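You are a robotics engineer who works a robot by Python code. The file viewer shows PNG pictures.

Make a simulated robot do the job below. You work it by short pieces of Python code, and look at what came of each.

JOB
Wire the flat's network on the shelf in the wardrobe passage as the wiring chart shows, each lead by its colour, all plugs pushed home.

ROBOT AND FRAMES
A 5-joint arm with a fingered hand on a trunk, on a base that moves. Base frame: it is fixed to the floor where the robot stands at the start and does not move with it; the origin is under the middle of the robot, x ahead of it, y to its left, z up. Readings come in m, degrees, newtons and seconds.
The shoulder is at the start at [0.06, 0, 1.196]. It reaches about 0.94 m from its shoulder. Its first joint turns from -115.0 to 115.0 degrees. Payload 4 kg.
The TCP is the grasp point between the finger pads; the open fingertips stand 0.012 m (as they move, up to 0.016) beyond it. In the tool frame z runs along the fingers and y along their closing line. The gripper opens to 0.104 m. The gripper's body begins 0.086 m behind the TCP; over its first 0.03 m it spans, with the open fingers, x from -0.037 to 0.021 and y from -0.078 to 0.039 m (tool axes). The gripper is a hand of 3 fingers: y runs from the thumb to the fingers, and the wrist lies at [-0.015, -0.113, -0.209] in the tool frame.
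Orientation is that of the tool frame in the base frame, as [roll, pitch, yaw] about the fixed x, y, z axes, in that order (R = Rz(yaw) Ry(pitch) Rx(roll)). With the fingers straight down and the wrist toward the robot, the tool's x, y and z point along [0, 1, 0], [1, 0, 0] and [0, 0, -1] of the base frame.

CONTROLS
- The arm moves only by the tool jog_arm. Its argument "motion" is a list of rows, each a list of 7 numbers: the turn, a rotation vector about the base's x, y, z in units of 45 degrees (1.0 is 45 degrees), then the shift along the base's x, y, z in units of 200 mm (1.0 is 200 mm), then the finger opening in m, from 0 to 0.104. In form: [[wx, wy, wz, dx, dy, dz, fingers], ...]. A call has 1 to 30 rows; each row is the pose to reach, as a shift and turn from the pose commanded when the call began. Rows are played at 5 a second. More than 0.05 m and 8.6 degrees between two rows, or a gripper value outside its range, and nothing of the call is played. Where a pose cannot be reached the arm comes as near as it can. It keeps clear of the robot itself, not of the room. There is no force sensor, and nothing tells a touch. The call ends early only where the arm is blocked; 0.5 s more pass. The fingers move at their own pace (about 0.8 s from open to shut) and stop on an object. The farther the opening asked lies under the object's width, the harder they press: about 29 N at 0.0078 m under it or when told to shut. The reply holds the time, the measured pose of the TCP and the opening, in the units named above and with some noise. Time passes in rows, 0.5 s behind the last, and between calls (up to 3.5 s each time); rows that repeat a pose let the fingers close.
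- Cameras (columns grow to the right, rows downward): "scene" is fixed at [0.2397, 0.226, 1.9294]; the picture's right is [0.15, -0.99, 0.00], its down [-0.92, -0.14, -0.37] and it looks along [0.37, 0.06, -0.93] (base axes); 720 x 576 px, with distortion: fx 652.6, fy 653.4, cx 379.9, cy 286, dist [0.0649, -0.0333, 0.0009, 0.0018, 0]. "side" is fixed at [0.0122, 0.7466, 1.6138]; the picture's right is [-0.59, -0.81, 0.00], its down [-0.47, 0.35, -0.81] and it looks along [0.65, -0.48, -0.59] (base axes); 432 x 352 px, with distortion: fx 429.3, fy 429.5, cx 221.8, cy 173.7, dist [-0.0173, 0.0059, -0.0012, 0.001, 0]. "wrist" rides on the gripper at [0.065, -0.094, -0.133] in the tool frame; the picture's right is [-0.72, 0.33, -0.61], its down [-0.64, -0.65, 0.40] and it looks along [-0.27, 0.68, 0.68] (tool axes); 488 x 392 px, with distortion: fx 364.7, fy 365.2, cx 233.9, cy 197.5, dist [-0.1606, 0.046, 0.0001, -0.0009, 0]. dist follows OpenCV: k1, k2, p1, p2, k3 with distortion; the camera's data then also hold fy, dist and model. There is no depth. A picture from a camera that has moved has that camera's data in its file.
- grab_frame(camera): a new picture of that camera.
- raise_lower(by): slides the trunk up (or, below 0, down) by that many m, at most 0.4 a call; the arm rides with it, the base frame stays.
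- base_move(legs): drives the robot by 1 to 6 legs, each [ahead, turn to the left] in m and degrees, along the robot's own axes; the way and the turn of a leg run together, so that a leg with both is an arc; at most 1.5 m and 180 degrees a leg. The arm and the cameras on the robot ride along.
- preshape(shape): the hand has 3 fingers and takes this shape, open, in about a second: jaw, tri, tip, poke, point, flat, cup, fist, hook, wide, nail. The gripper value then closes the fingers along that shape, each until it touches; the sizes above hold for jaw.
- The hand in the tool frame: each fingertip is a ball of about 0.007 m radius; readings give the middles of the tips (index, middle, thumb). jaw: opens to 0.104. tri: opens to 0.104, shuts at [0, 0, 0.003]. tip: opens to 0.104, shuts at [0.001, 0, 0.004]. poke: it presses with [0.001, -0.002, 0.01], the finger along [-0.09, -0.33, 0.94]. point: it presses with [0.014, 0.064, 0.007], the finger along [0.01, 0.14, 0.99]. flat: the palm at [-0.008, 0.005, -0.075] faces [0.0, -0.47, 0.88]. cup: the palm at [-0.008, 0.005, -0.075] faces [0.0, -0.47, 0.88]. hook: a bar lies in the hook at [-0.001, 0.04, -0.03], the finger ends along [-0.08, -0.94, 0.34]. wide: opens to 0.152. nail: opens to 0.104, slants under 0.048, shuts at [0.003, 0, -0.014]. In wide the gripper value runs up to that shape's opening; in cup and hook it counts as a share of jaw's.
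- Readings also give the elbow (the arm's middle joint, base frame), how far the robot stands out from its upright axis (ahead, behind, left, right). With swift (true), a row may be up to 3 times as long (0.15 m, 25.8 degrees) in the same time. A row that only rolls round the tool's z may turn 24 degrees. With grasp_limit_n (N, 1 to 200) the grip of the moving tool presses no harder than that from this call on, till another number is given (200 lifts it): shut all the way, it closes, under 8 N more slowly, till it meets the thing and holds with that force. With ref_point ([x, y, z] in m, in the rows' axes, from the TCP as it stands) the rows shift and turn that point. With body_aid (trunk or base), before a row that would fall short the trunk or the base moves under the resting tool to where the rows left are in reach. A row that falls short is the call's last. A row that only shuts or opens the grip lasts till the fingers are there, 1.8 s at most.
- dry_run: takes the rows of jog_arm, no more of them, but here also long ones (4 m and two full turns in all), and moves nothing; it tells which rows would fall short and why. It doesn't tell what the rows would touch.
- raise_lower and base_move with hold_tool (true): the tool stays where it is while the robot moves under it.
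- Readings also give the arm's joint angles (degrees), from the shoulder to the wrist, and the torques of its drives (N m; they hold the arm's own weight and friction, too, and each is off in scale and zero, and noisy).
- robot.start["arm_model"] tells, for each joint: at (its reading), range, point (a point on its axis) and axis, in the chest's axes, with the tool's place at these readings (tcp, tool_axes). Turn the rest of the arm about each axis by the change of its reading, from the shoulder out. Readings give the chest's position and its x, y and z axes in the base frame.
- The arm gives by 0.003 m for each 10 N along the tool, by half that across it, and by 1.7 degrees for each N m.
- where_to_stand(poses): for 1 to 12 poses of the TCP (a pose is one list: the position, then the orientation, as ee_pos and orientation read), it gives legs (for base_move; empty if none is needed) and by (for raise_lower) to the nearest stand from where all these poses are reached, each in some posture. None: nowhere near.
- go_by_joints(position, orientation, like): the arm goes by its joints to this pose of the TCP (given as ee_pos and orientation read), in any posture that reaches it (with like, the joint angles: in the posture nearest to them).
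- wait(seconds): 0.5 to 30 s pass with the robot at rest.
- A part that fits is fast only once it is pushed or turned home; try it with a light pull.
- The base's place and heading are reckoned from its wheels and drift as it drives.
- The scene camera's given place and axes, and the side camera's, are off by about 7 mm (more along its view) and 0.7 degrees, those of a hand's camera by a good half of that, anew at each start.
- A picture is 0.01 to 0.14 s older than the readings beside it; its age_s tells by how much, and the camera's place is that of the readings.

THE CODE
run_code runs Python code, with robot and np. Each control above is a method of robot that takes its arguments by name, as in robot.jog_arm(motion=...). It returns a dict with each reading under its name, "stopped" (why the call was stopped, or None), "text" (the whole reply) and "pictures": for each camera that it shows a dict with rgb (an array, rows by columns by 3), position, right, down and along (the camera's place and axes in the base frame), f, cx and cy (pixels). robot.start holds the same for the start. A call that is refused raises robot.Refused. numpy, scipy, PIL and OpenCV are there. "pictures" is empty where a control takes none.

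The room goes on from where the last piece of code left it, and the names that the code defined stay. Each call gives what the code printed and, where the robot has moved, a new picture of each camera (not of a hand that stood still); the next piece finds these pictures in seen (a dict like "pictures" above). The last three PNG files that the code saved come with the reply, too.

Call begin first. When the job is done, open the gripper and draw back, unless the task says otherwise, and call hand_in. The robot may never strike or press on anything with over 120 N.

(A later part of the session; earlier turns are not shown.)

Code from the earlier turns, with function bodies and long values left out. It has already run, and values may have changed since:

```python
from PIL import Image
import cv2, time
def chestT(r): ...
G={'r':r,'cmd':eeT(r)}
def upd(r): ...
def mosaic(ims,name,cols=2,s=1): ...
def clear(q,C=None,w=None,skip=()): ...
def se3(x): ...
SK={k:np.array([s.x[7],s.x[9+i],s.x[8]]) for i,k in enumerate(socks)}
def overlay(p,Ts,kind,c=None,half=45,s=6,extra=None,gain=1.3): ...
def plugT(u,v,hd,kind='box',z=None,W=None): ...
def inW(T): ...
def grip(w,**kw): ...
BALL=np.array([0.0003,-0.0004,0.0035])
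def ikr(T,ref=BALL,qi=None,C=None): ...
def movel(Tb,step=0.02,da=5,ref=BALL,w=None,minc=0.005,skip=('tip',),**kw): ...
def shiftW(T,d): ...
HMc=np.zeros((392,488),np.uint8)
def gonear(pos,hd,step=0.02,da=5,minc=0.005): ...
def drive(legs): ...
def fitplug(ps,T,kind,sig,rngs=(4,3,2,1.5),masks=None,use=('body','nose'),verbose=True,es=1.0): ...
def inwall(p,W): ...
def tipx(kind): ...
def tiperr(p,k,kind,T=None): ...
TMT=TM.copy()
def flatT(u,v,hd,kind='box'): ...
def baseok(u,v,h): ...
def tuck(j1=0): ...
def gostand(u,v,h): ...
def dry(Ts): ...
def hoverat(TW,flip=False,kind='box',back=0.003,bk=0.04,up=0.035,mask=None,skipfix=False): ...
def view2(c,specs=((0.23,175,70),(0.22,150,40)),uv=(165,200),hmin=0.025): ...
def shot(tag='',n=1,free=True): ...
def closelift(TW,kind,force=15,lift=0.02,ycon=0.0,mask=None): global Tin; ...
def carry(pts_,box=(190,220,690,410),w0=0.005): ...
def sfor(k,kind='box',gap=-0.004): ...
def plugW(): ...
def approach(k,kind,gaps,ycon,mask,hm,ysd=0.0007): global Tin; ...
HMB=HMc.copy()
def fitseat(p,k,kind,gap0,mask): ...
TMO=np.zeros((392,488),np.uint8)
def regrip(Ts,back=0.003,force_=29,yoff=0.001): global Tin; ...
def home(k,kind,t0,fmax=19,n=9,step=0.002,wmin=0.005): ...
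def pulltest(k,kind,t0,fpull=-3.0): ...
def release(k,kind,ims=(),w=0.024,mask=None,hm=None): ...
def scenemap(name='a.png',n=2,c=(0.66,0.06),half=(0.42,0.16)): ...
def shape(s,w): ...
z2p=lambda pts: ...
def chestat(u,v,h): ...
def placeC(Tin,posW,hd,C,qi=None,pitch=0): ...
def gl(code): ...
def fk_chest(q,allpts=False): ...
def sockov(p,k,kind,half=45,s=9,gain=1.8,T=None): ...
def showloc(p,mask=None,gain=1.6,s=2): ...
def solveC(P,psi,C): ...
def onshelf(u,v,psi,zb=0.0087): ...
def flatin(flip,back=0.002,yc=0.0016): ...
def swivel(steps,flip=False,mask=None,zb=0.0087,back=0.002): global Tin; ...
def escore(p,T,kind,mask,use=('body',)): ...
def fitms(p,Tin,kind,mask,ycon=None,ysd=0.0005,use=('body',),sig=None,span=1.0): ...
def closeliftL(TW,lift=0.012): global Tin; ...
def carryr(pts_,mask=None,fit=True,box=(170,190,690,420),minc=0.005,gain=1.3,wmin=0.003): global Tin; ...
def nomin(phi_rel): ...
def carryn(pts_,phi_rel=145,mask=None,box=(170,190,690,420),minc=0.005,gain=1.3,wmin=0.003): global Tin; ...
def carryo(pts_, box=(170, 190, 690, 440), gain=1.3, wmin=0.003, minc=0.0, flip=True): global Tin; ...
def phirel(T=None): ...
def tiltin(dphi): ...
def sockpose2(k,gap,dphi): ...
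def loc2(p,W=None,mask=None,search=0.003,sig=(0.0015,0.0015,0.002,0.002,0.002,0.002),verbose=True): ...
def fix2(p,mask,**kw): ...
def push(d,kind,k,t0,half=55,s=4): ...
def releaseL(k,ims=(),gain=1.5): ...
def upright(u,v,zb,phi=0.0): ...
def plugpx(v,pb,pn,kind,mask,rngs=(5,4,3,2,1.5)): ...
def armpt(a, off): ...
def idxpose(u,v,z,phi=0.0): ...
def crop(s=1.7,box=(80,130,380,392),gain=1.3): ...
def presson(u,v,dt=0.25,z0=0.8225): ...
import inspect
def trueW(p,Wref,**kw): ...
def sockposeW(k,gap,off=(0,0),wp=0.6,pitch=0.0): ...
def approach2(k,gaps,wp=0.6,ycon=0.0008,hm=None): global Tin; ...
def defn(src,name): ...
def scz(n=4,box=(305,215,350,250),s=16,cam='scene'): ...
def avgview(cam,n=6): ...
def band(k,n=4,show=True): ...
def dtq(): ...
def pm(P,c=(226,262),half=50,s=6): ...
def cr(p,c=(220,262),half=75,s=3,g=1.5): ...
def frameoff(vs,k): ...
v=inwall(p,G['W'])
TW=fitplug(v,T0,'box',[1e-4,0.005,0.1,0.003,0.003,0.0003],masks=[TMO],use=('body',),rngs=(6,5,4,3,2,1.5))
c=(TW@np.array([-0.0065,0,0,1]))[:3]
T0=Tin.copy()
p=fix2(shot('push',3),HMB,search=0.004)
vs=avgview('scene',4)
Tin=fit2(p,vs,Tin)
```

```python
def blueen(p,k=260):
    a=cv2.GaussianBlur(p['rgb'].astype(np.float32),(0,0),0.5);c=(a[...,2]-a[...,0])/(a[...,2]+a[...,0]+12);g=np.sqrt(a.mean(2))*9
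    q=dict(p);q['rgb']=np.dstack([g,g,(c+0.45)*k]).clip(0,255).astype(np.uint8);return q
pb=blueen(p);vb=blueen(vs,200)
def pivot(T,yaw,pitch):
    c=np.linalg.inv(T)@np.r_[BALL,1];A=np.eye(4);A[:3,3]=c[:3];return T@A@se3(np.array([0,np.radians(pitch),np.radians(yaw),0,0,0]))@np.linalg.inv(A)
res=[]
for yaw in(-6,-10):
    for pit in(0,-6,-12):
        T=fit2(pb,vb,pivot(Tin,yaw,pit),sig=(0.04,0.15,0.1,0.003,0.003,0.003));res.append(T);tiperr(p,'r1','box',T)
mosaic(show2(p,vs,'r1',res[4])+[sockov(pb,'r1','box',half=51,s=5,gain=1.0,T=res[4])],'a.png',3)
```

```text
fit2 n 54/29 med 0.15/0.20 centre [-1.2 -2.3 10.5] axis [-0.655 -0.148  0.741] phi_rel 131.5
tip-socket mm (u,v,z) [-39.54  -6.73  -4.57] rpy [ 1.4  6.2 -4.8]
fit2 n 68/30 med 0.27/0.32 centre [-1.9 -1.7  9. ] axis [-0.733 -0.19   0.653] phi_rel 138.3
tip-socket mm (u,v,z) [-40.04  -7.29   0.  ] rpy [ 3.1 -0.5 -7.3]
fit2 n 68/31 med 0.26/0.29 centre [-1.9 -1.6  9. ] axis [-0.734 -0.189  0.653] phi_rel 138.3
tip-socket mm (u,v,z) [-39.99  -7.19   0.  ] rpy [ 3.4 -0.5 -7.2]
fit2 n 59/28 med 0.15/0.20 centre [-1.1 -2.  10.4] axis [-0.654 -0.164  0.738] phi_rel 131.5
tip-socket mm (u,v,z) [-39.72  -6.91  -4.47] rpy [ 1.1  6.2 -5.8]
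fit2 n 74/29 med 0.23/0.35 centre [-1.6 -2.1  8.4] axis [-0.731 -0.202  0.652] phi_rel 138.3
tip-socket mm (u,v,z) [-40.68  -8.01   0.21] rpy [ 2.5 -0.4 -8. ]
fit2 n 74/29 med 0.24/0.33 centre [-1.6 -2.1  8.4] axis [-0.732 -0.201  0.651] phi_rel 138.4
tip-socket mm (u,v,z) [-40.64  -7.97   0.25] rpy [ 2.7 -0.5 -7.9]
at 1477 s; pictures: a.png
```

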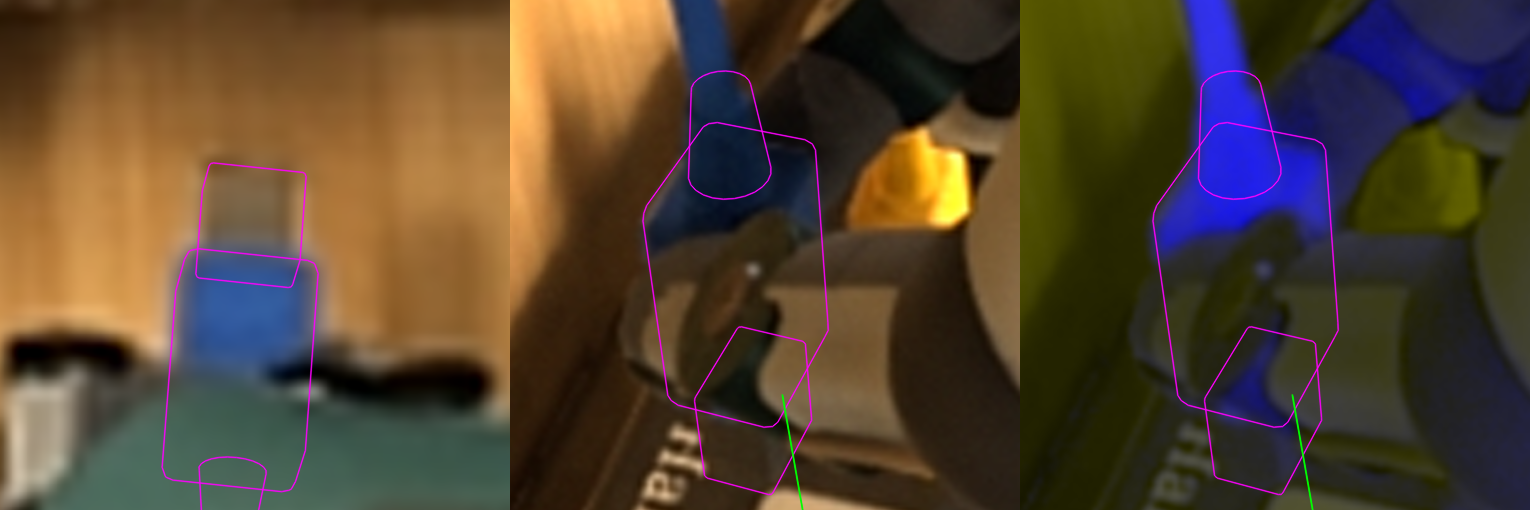

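```python
Tin=res[2].copy();sfor('r1')
src='''
def approachB(k,gaps,off=(0,0),wp=0.6,ws=1.2):
    global Tin
    ims=[]
    for gap in gaps:
        movel(sockposeW(k,gap,off,wp=wp),step=0.008,da=3,minc=-0.005);p=fix2(shot('push',3),HMB,search=0.004);vs=avgview('scene',3)
        Tin=fit2(blueen(p),blueen(vs,200),Tin,ws=ws,sig=(0.02,0.06,0.06,0.002,0.002,0.002));tiperr(p,k,'box');ims+=show2(p,vs,k)
    print('w',G['r']['width'],G['r']['fingertips'][::2],G['r']['joint angles'])
    return ims
'''
defn(src,'apB')
ims=approachB('r1',(0.038,0.025));mosaic([ims[i] for i in(0,2,1,3)],'a.png',2);sfor('r1')
```

```text
drive -0.225 mis now 8.1 D 0.847 margin -0.001
loc2 n 18 med px 0.09 rot [-0.08 -0.09  0.09] shift mm [-0.1  0.   0.4]
fit2 n 76/30 med 0.22/0.21 centre [-1.6 -2.4  8. ] axis [-0.727 -0.195  0.658] phi_rel 137.9
tip-socket mm (u,v,z) [-38.6   -1.22  -0.06] rpy [-1.1 -3.8 -2.9]
loc2 n 16 med px 0.06 rot [-0.13 -0.05  0.05] shift mm [ 0.7 -0.4 -0.3]
fit2 n 67/32 med 0.27/0.20 centre [-1.9 -2.4  8.9] axis [-0.732 -0.157  0.664] phi_rel 137.8
tip-socket mm (u,v,z) [-24.81   1.39  -0.06] rpy [-1.7 -4.6 -0.6]
w 0.0104 [[0.0013, 0.0113, 0.0035], [0.0025, -0.0118, 0.0029]] [39.0, 68.9, 0.0, 55.9, 0.0, 2.1, -63.8]
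drive -0.155 mis now 6.0 D 0.789 margin 0.001
at 1479 s; pictures: scene, wrist, side, a.png
```

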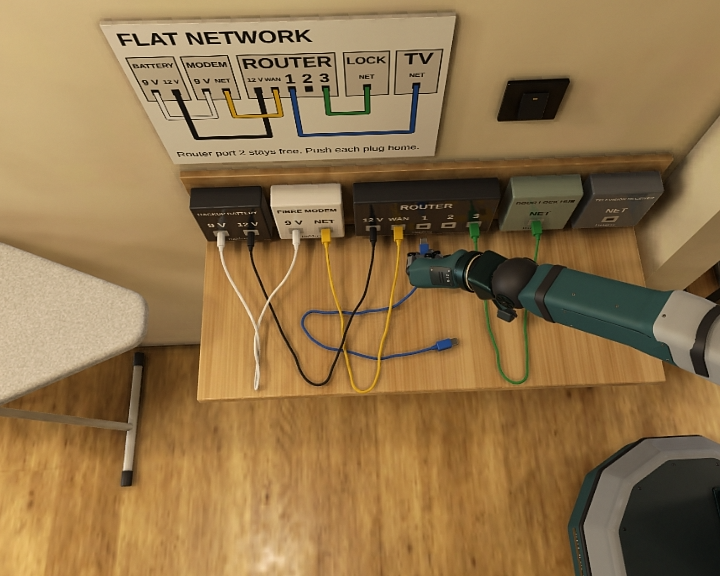

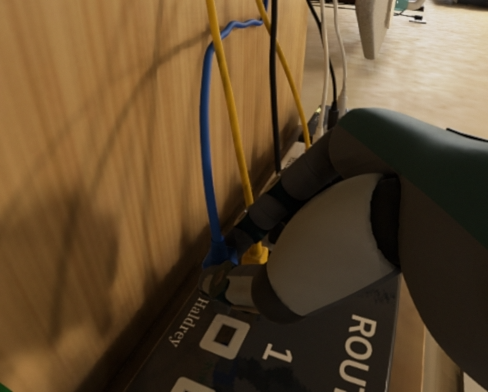

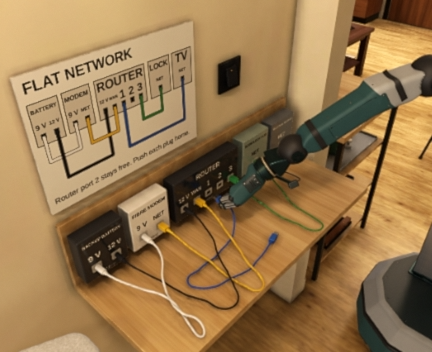

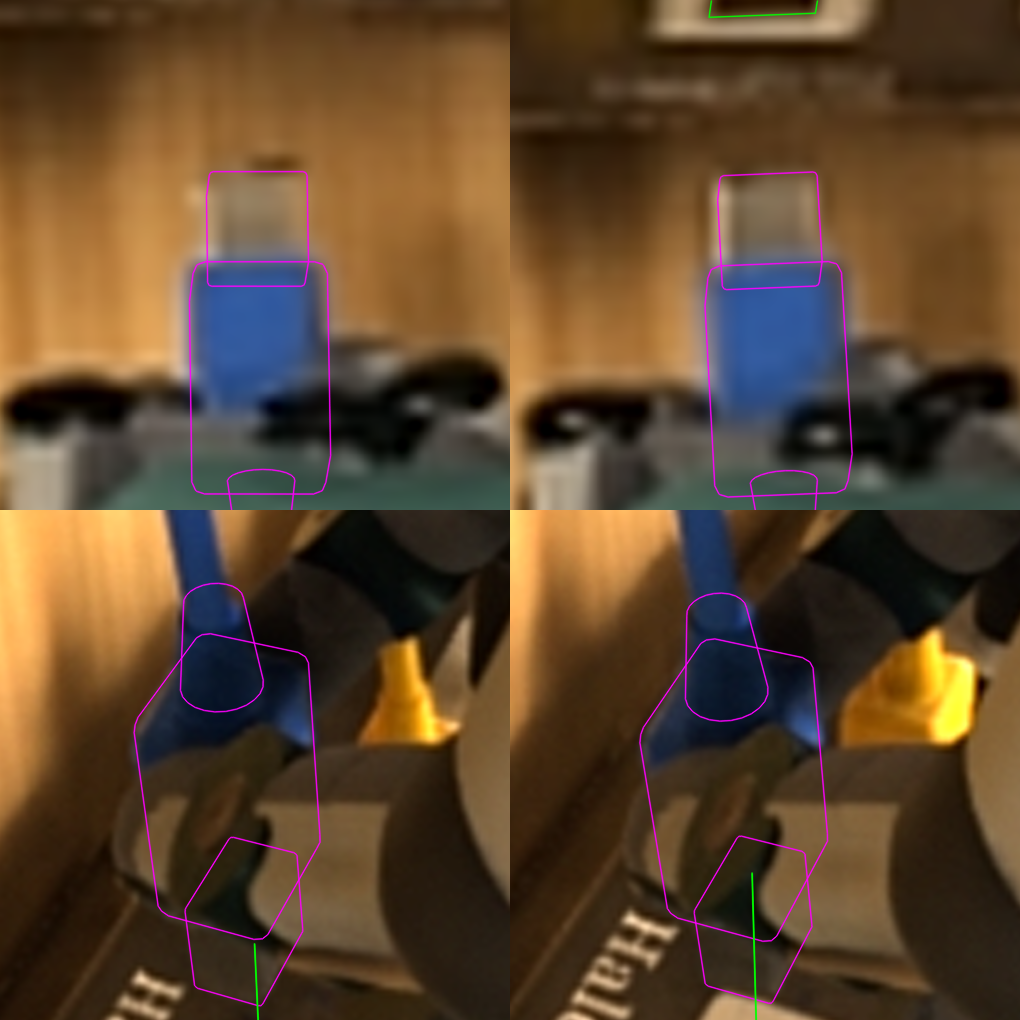

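```python
for s in(-0.03,-0.04,-0.05,-0.06):
    C=chestT(G['r']).copy();C[:3,3]+=C[:3,0]*s
    c=SK['r1']+np.array([0.02-tipx('box'),0,0]);tip=(Tin@np.array([tipx('box'),0,0,1]))[:3]
    q,T,ep,eo=ikr(plugT(c[0],c[1],0,z=c[2])@se3(np.array([0,np.radians(-6),0,0,0,0]))@np.linalg.inv(Tin),ref=tip,C=C);print(s,q.round(1),round(ep,4),round(eo,2),inW(T@Tin))
gonear((0.748,0.068,0.865),0,step=0.008,minc=-0.02);drive([[-0.02,0]])
gonear((0.748,0.068,0.865),0,step=0.008,minc=-0.02);drive([[-0.02,0]])
movel(sockposeW('r1',0.035,wp=0.3),step=0.008,da=3,minc=-0.005)
p=fix2(shot('push',3),HMB,search=0.006,sig=(0.0015,0.0015,0.006,0.004,0.004,0.002))
ims=approachB('r1',(0.028,0.014,0.006),wp=0.3);mosaic([ims[i] for i in(0,2,4,1,3,5)],'a.png',3);sfor('r1')
```

```text
-0.03 [ 40.1  83.4   0.   27.5   0.   14.  -65.3] 0.0 1.41 uvz [0.8046 0.0642 0.8649] rpy [-0.5 -6.6 -1.1]
-0.04 [ 39.7  91.2   0.   12.3   0.   20.9 -65.2] 0.0 1.2 uvz [0.8046 0.0641 0.8648] rpy [-0.  -6.9 -0.8]
-0.05 [ 39.3  92.2   0.   12.3   0.   16.5 -65.5] 0.0 3.98 uvz [0.8048 0.064  0.8638] rpy [ 2.4 -9.1 -0.6]
-0.06 [ 38.9  93.4   0.   12.3   0.   11.3 -66. ] 0.0 7.93 uvz [0.805  0.0639 0.8627] rpy [  5.4 -11.9  -0.5]
plug at uvz [0.748 0.068 0.865] rpy [-1.1 -1.5 -2.1] (0.0595, 'tip-boxes')
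base [ 0.2315 -0.6377 90.9932]
plug at uvz [0.748 0.068 0.865] rpy [-0.8 -1.2 -1.7] (0.0594, 'tip-boxes')
base [ 0.2322 -0.6586 90.9987]
loc2 n 19 med px 0.07 rot [ 0.33  0.06 -0.08] shift mm [ 0.5  0.5 -1.3]
loc2 n 15 med px 0.04 rot [-0.03 -0.02  0.01] shift mm [-0.3 -0.2  0.6]
fit2 n 72/32 med 0.26/0.18 centre [-1.6 -3.3  7.7] axis [-0.731 -0.178  0.659] phi_rel 138.0
tip-socket mm (u,v,z) [-28.67  -1.32   0.16] rpy [ 0.3 -3.5 -1.7]
loc2 n 13 med px 0.03 rot [-0.02  0.   -0.  ] shift mm [-0.1 -0.3 -0.7]
fit2 n 65/34 med 0.33/0.24 centre [-3.1 -2.7  8.8] axis [-0.736 -0.118  0.666] phi_rel 137.8
tip-socket mm (u,v,z) [-12.16   2.82   0.97] rpy [-0.3 -5.3  2.7]
loc2 n 9 med px 0.05 rot [-0.06 -0.04  0.04] shift mm [-0.2  0.5  0.3]
fit2 n 68/32 med 0.20/0.38 centre [-3.3 -2.3  9.4] axis [-0.752 -0.138  0.645] phi_rel 139.4
tip-socket mm (u,v,z) [-5.32 -0.56  0.08] rpy [ 0.4 -3.1 -1.3]
w 0.009 [[0.0007, 0.0105, 0.0049], [0.0011, -0.0118, 0.0034]] [38.5, 82.5, 0.0, 27.6, 0.0, 17.9, -60.1]
drive -0.097 mis now 3.5 D 0.780 margin 0.002
at 1490 s; pictures: scene, wrist, side, a.png
```

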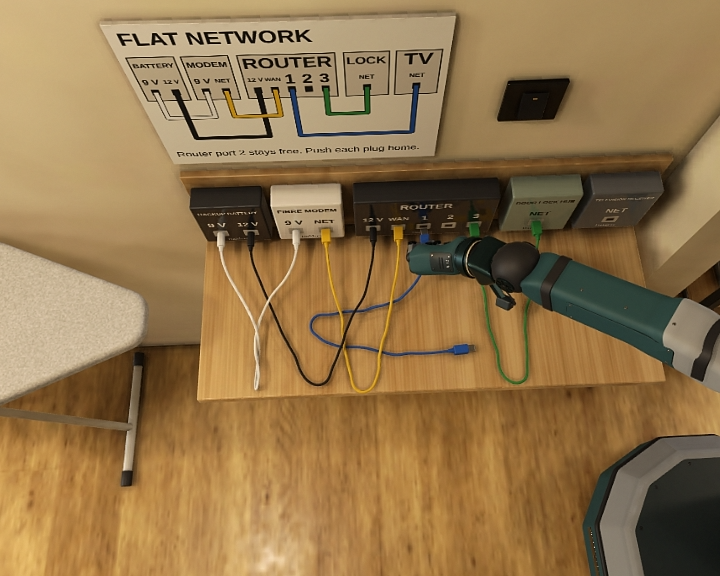

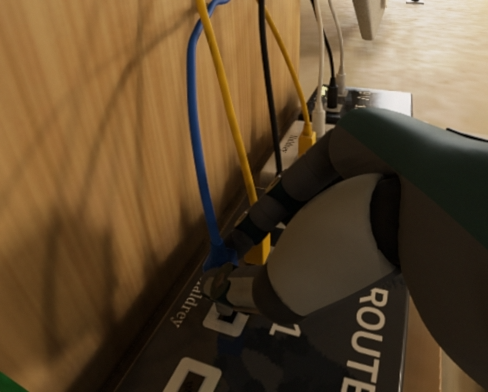

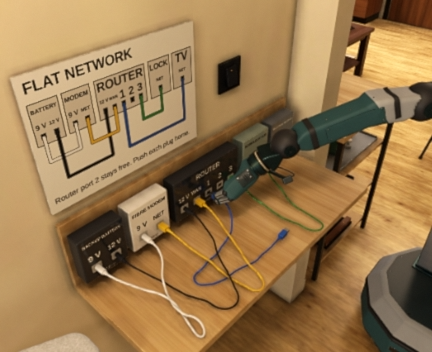

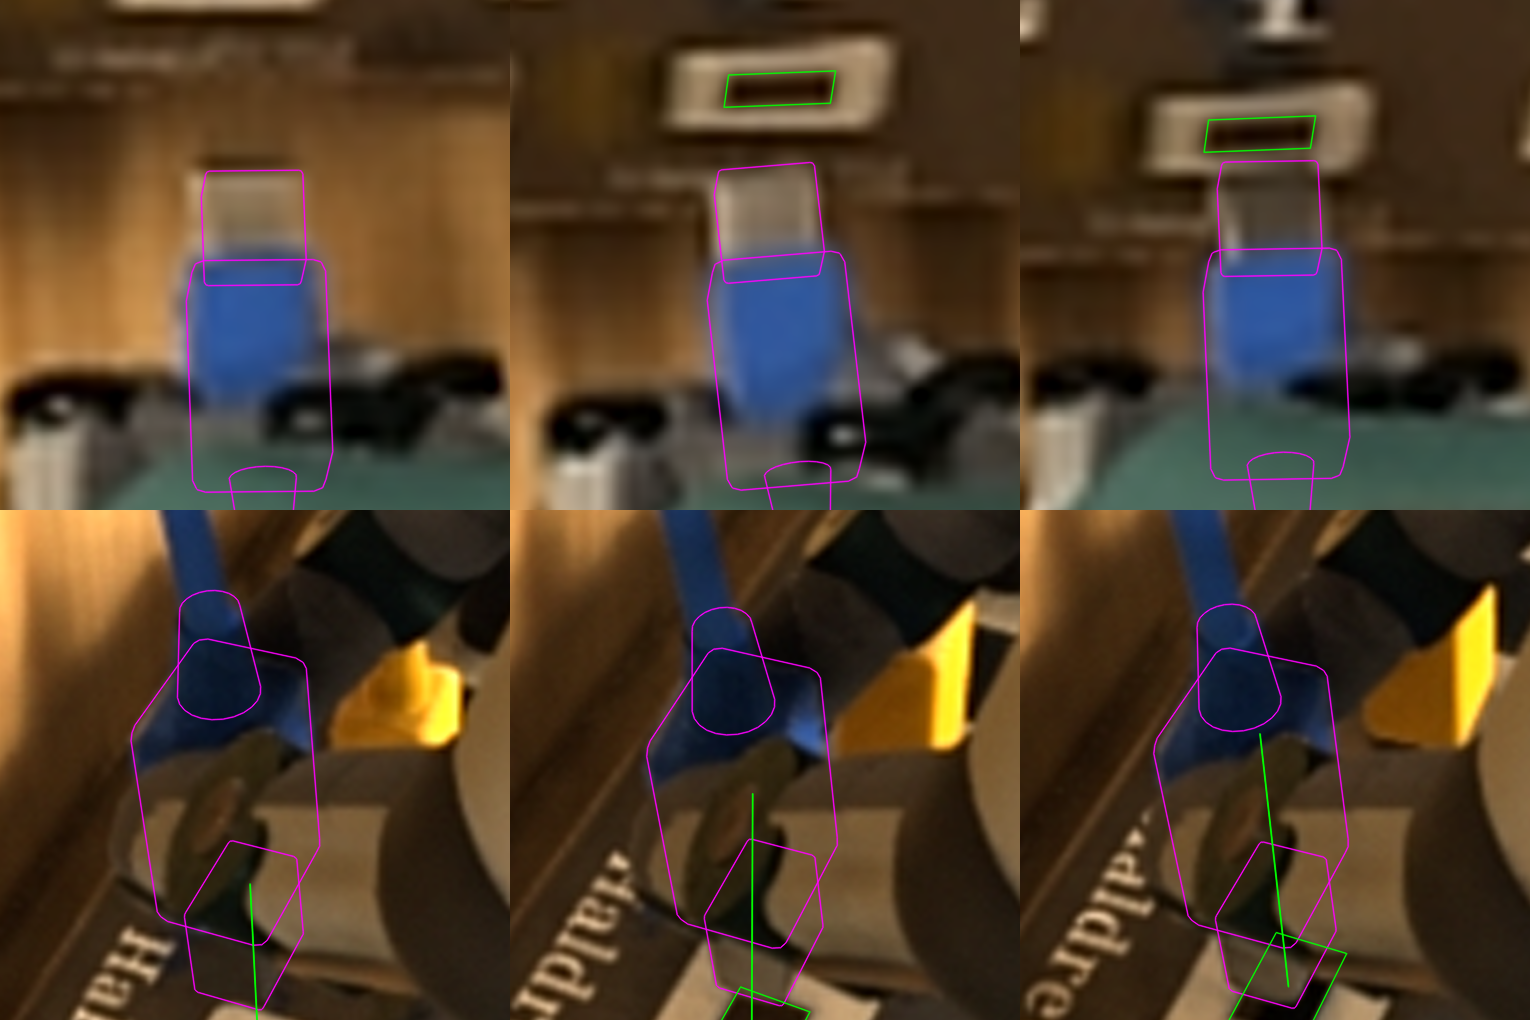

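```python
movel(shiftW(G['cmd'],(-0.018,-0.016,0)),step=0.008,minc=-0.02);drive([[0.02,0]])
movel(sockposeW('r1',0.024,wp=0.4),step=0.008,da=3,minc=-0.005)
p=fix2(shot('push',3),HMB,search=0.006,sig=(0.0015,0.0015,0.006,0.004,0.004,0.002))
ims=approachB('r1',(0.014,0.007,0.004),wp=0.4);mosaic([ims[i] for i in(0,2,4,1,3,5)],'a.png',3);sfor('r1')
```

```text
base [ 0.233  -0.6389 91.039 ]
loc2 n 14 med px 0.05 rot [ 0.12  0.03 -0.08] shift mm [-0.6 -0.6  0.8]
loc2 n 11 med px 0.05 rot [ 0.11  0.05 -0.03] shift mm [ 0.4  0.4 -0.3]
fit2 n 68/30 med 0.27/0.24 centre [-2.4 -2.6  8.4] axis [-0.751 -0.12   0.65 ] phi_rel 139.1
tip-socket mm (u,v,z) [-15.61  -0.45   0.29] rpy [ 0.  -3.3  0.2]
loc2 n 9 med px 0.04 rot [-0.03  0.02 -0.01] shift mm [ 0.   0.1 -0.1]
fit2 n 67/31 med 0.23/0.17 centre [-2.8 -2.6  8.6] axis [-0.743 -0.12   0.658] phi_rel 138.4
tip-socket mm (u,v,z) [-6.64  0.03 -0.02] rpy [ 0.1 -1.8 -0.6]
loc2 n 9 med px 0.02 rot [-0.04 -0.01  0.01] shift mm [-0.2  0.1  0.3]
fit2 n 68/32 med 0.24/0.22 centre [-2.9 -2.2  9.1] axis [-0.746 -0.131  0.653] phi_rel 138.8
tip-socket mm (u,v,z) [-3.35  0.1  -0.4 ] rpy [ 0.2 -2.4 -1.1]
w 0.0102 [[0.0009, 0.0093, 0.0031], [0.0014, -0.0122, 0.0029]] [39.5, 77.5, 0.0, 37.0, 0.0, 14.7, -61.3]
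drive -0.076 mis now 2.9 D 0.749 margin 0.000
at 1497 s; pictures: scene, wrist, side, a.png
```

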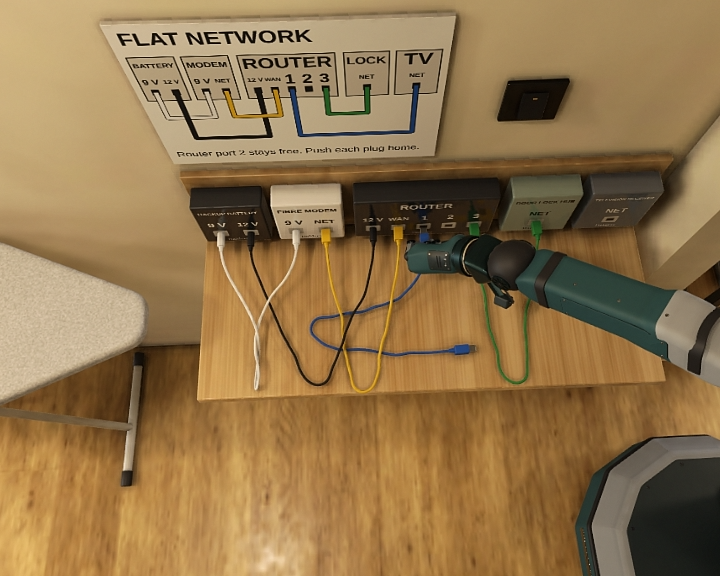

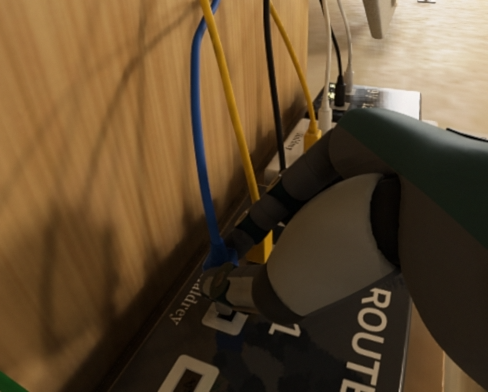

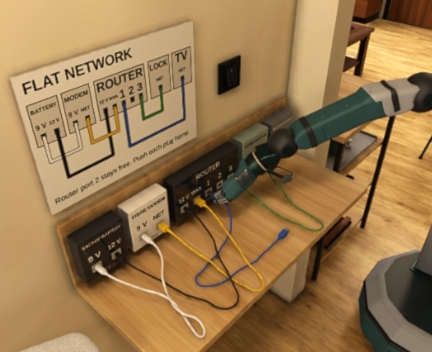

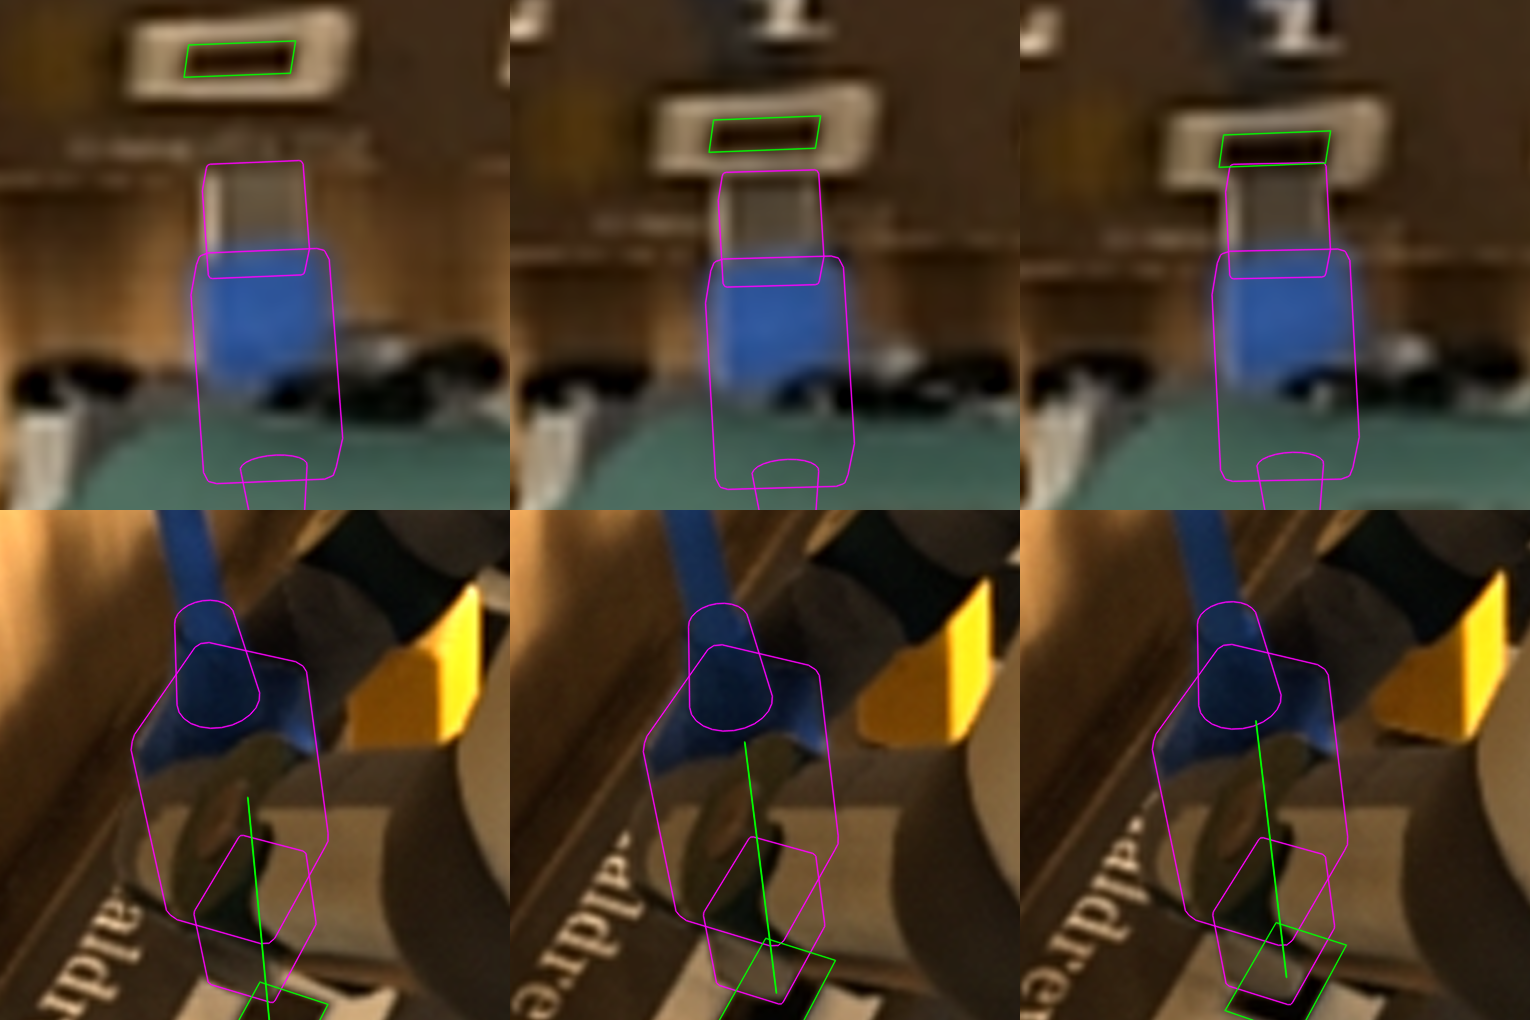

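```python
movel(shiftW(G['cmd'],(0.001,0.0001,0.0003)),step=0.003,minc=-0.02);upd(robot.wait(seconds=0.5));t0=list(G['r']['joint torques']);ims=[]
for i in range(7):
    p,im=push((0.0016,0,0),'box','r1',t0,half=42,s=6);v,a,b=band('r1',2,False);ims.append(b)
    if G['F'][0]>3.8 or G['r']['width']<0.005:break
mosaic(ims+[im],'a.png',4)
```

```text
cmd tip [-0.7  0.2 -0.1] seen hand tip [-0.3  0.1 -0.1] F [-0.3 -0.6  0.2] w 0.0102
cmd tip [ 0.9  0.1 -0. ] seen hand tip [ 1.2 -0.  -0.1] F [-0.1 -0.5  0.5] w 0.0102
cmd tip [ 2.4  0.1 -0. ] seen hand tip [ 2.  -0.1 -0.2] F [ 0.7 -0.6  0.8] w 0.0102
cmd tip [ 4.   0.1 -0. ] seen hand tip [ 3.  -0.4 -0.1] F [ 3.6 -0.4 -0. ] w 0.0093
cmd tip [5.6 0.  0. ] seen hand tip [ 3.3 -0.1  0.5] F [ 5.5  0.3 -0.2] w 0.009
at 1503 s; pictures: scene, wrist, side
```

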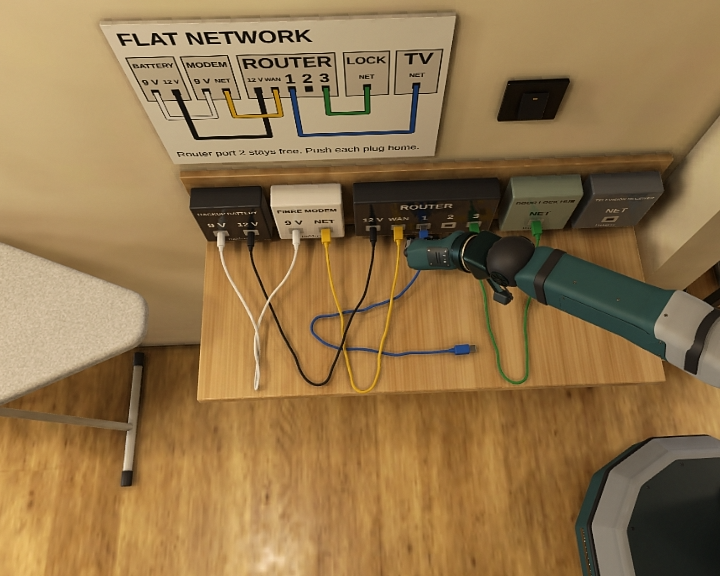

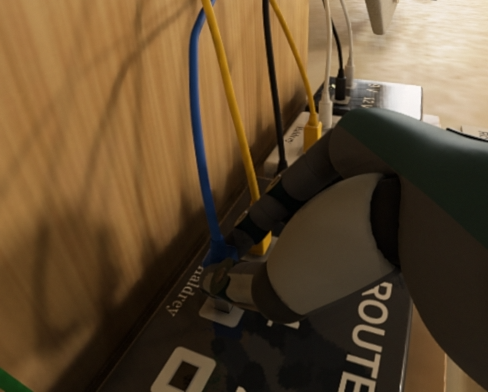

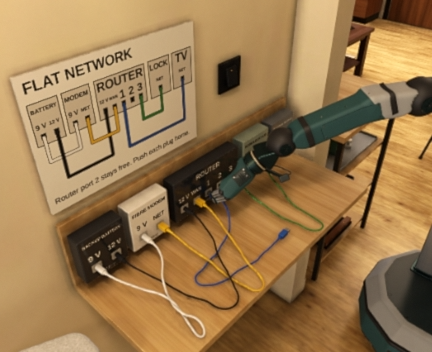

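```python
ims0=[ims[1],ims[-1],im]
push((-0.001,0,0),'box','r1',t0);Tref=G['cmd'].copy();F0=G['F'][0];ims=[]
for r_ in(1.5,3,4.5):
    movel(rotpose(Tref,(r_,0,0)),step=0.003,da=1,minc=-0.02);p,im=push((0.00001,0,0),'box','r1',t0,half=42,s=6)
    v,a,b=band('r1',3,False);ims+=[b,im]
    if G['F'][0]<F0-1.6:break
mosaic(ims0+ims[::2]+ims[1::2],'a.png',3);print(G['r']['joint angles'])
```

```text
cmd tip [4.6 0.  0. ] seen hand tip [ 3.3 -0.1  0.5] F [ 5.1 -0.6  0.5] w 0.009
rot [ 1.5 -1.2 -0. ]
cmd tip [4.7 0.  0.6] seen hand tip [3.4 0.2 0.7] F [ 2.8 -0.5  0.6] w 0.0081
[39.8, 77.9, 0.0, 37.1, 0.0, 12.3, -61.2]
at 1506 s; pictures: scene, wrist, side, a.png
```

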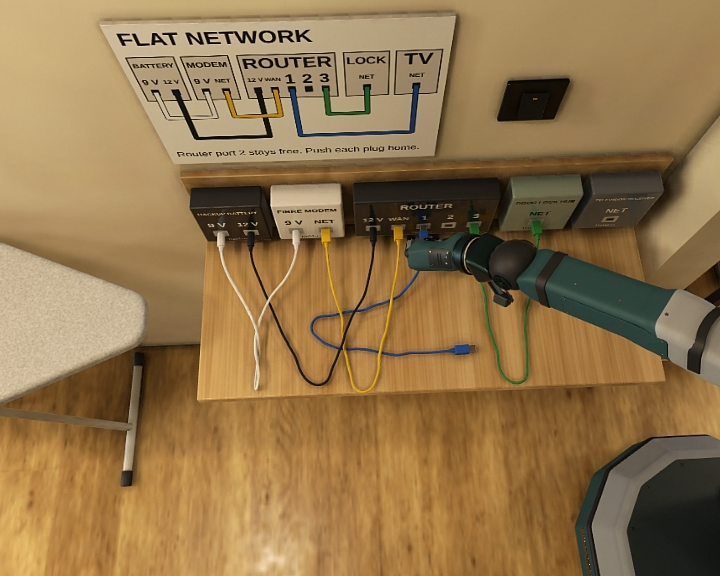

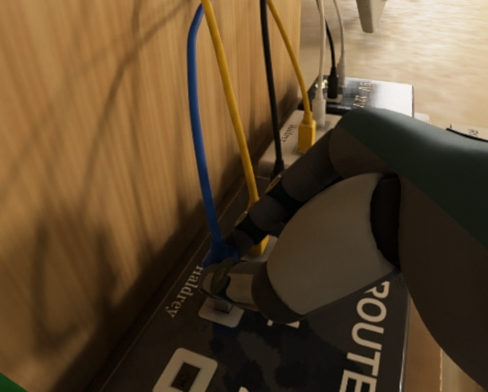

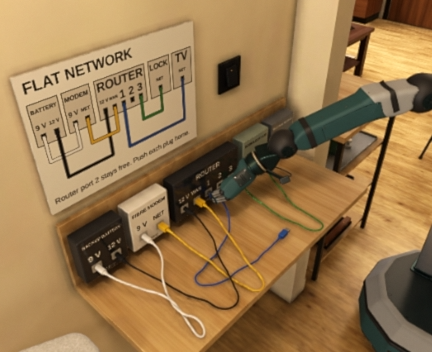

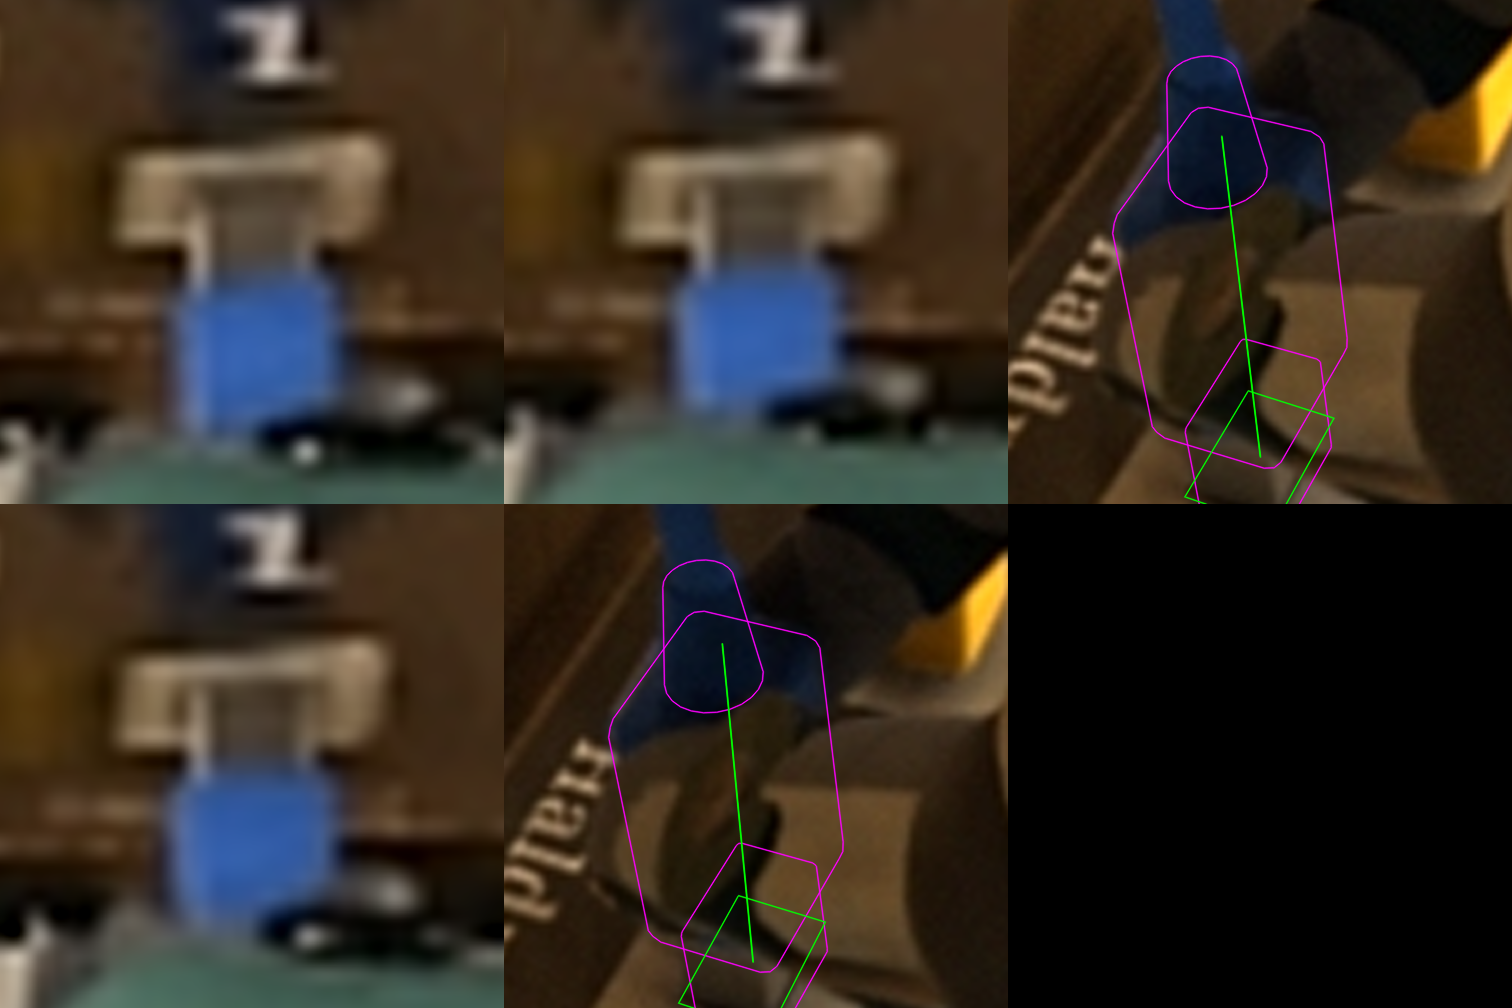

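```python
src='''
def depthB(k,n=3):
    v=avgview('scene',n);a=v['rgb'].astype(float);c=(a[...,2]-a[...,0])/(a[...,2]+a[...,0]+12)
    f=lambda d,dv=0:fproj(v,SK[k]+np.array([d-0.012,dv,0.006]))[0]
    ys=[]
    for dv in(0.0045,0,-0.0045):
        ds=np.arange(0.016,-0.012,-0.0002);P=np.array([f(d,dv) for d in ds]);pr=map_coordinates(c,[P[:,1],P[:,0]],order=1);h=(pr.max()+np.percentile(pr,15))/2
        i=np.argmax(pr);
        while i>0 and pr[i]>h:i-=1
        ys.append(ds[i])
    print('   scene depth mm L/C/R',(np.array(ys)*1e3).round(1));cc=fproj(v,SK[k])[0]
    return ys[1],overlay(v,[],'box',c=cc+[0,3],half=14,s=16,gain=1.7)
'''
defn(src,'depthB')
d0,b=depthB('r1');ims=[b]
for r_ in(3,4.5,6):
    movel(rotpose(Tref,(r_,0,0),(0.0004,0,0)),step=0.003,da=1,minc=-0.02);p,im=push((0.00001,0,0),'box','r1',t0,half=42,s=6)
    d,b=depthB('r1');ims.append(b)
    if d>d0+0.0008 or G['r']['width']<0.006:break
mosaic(ims,'a.png',4);print(G['r']['fingertips'][::2])
```

```text
scene depth mm L/C/R [2.  2.  1.6]
rot [ 3.  -2.3 -0. ]
cmd tip [5.1 0.  1.2] seen hand tip [4.3 0.2 1.7] F [2.9 0.2 0.6] w 0.0082
   scene depth mm L/C/R [2.6 2.8 2.6]
rot [ 4.5 -3.5 -0.1]
cmd tip [ 5.  -0.   1.8] seen hand tip [4.7 0.1 2.2] F [ 4.6  0.8 -0.3] w 0.0082
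   scene depth mm L/C/R [2.8 3.2 3. ]
[[0.0004, 0.01, 0.0036], [0.0015, -0.0105, 0.003]]
at 1508 s; pictures: scene, wrist, side, a.png
```

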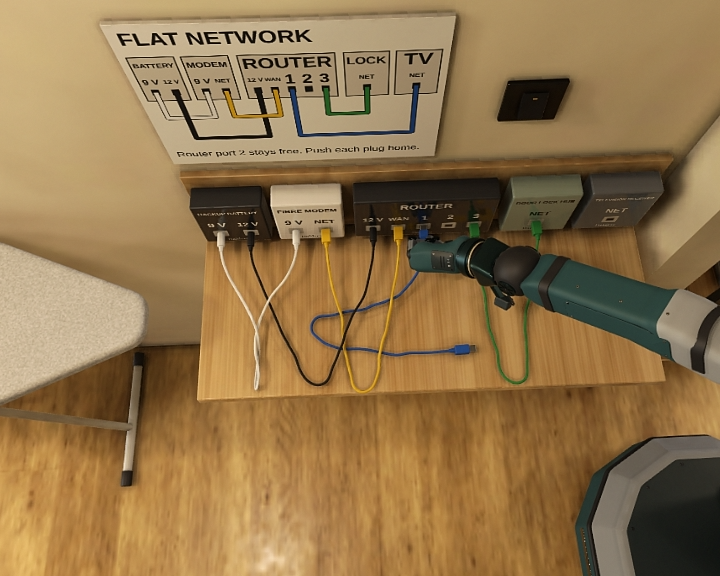

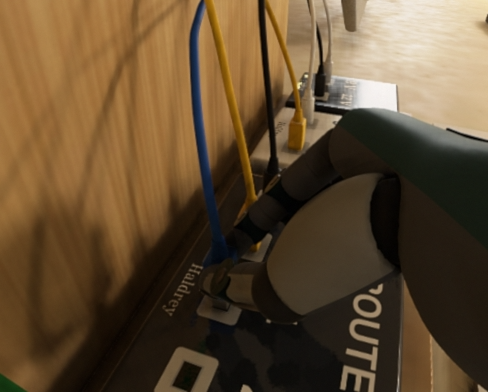

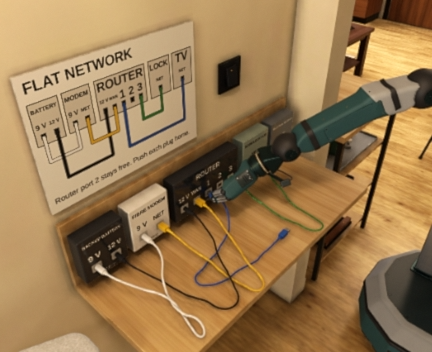

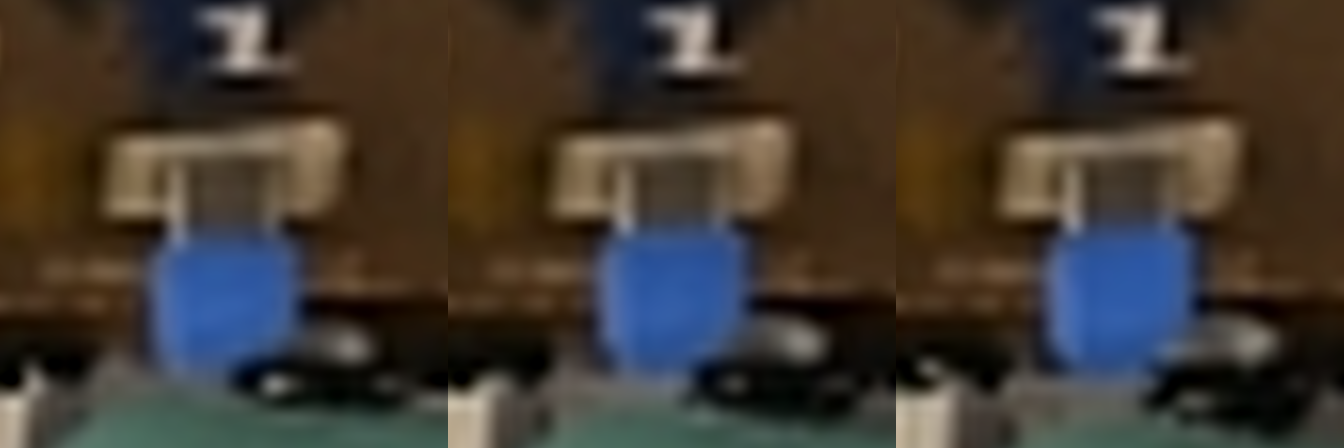

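```python
ims=[]
for i in range(5):
    p,im=push((0.0015,0,0),'box','r1',t0,half=42,s=5);d,b=depthB('r1',2);ims.append(b)
    if G['F'][0]>7.5 or G['r']['width']<0.005 or d>0.007:break
mosaic(ims+[cv2.resize(im,(448,448))],'a.png',4);print(G['r']['fingertips'][::2])
```

```text
cmd tip [ 6.5 -0.   1.8] seen hand tip [ 5.9 -0.2  2.1] F [3.7 0.4 0.2] w 0.0082
   scene depth mm L/C/R [4.2 4.2 4.2]
cmd tip [ 8.  -0.1  1.8] seen hand tip [ 6.7 -0.2  2.2] F [ 4.3 -0.   0.2] w 0.0082
   scene depth mm L/C/R [5.2 5.4 5. ]
cmd tip [ 9.5 -0.1  1.8] seen hand tip [ 7.7 -0.1  2.6] F [ 6.2  0.4 -0.2] w 0.0083
   scene depth mm L/C/R [5.8 6.2 5.8]
cmd tip [11.  -0.1  1.8] seen hand tip [ 8.3 -0.1  2.5] F [ 8.1  0.6 -0.3] w 0.0083
   scene depth mm L/C/R [6.  6.4 6. ]
[[0.0004, 0.01, 0.0036], [0.0015, -0.0105, 0.003]]
at 1512 s; pictures: scene, wrist, side, a.png
```

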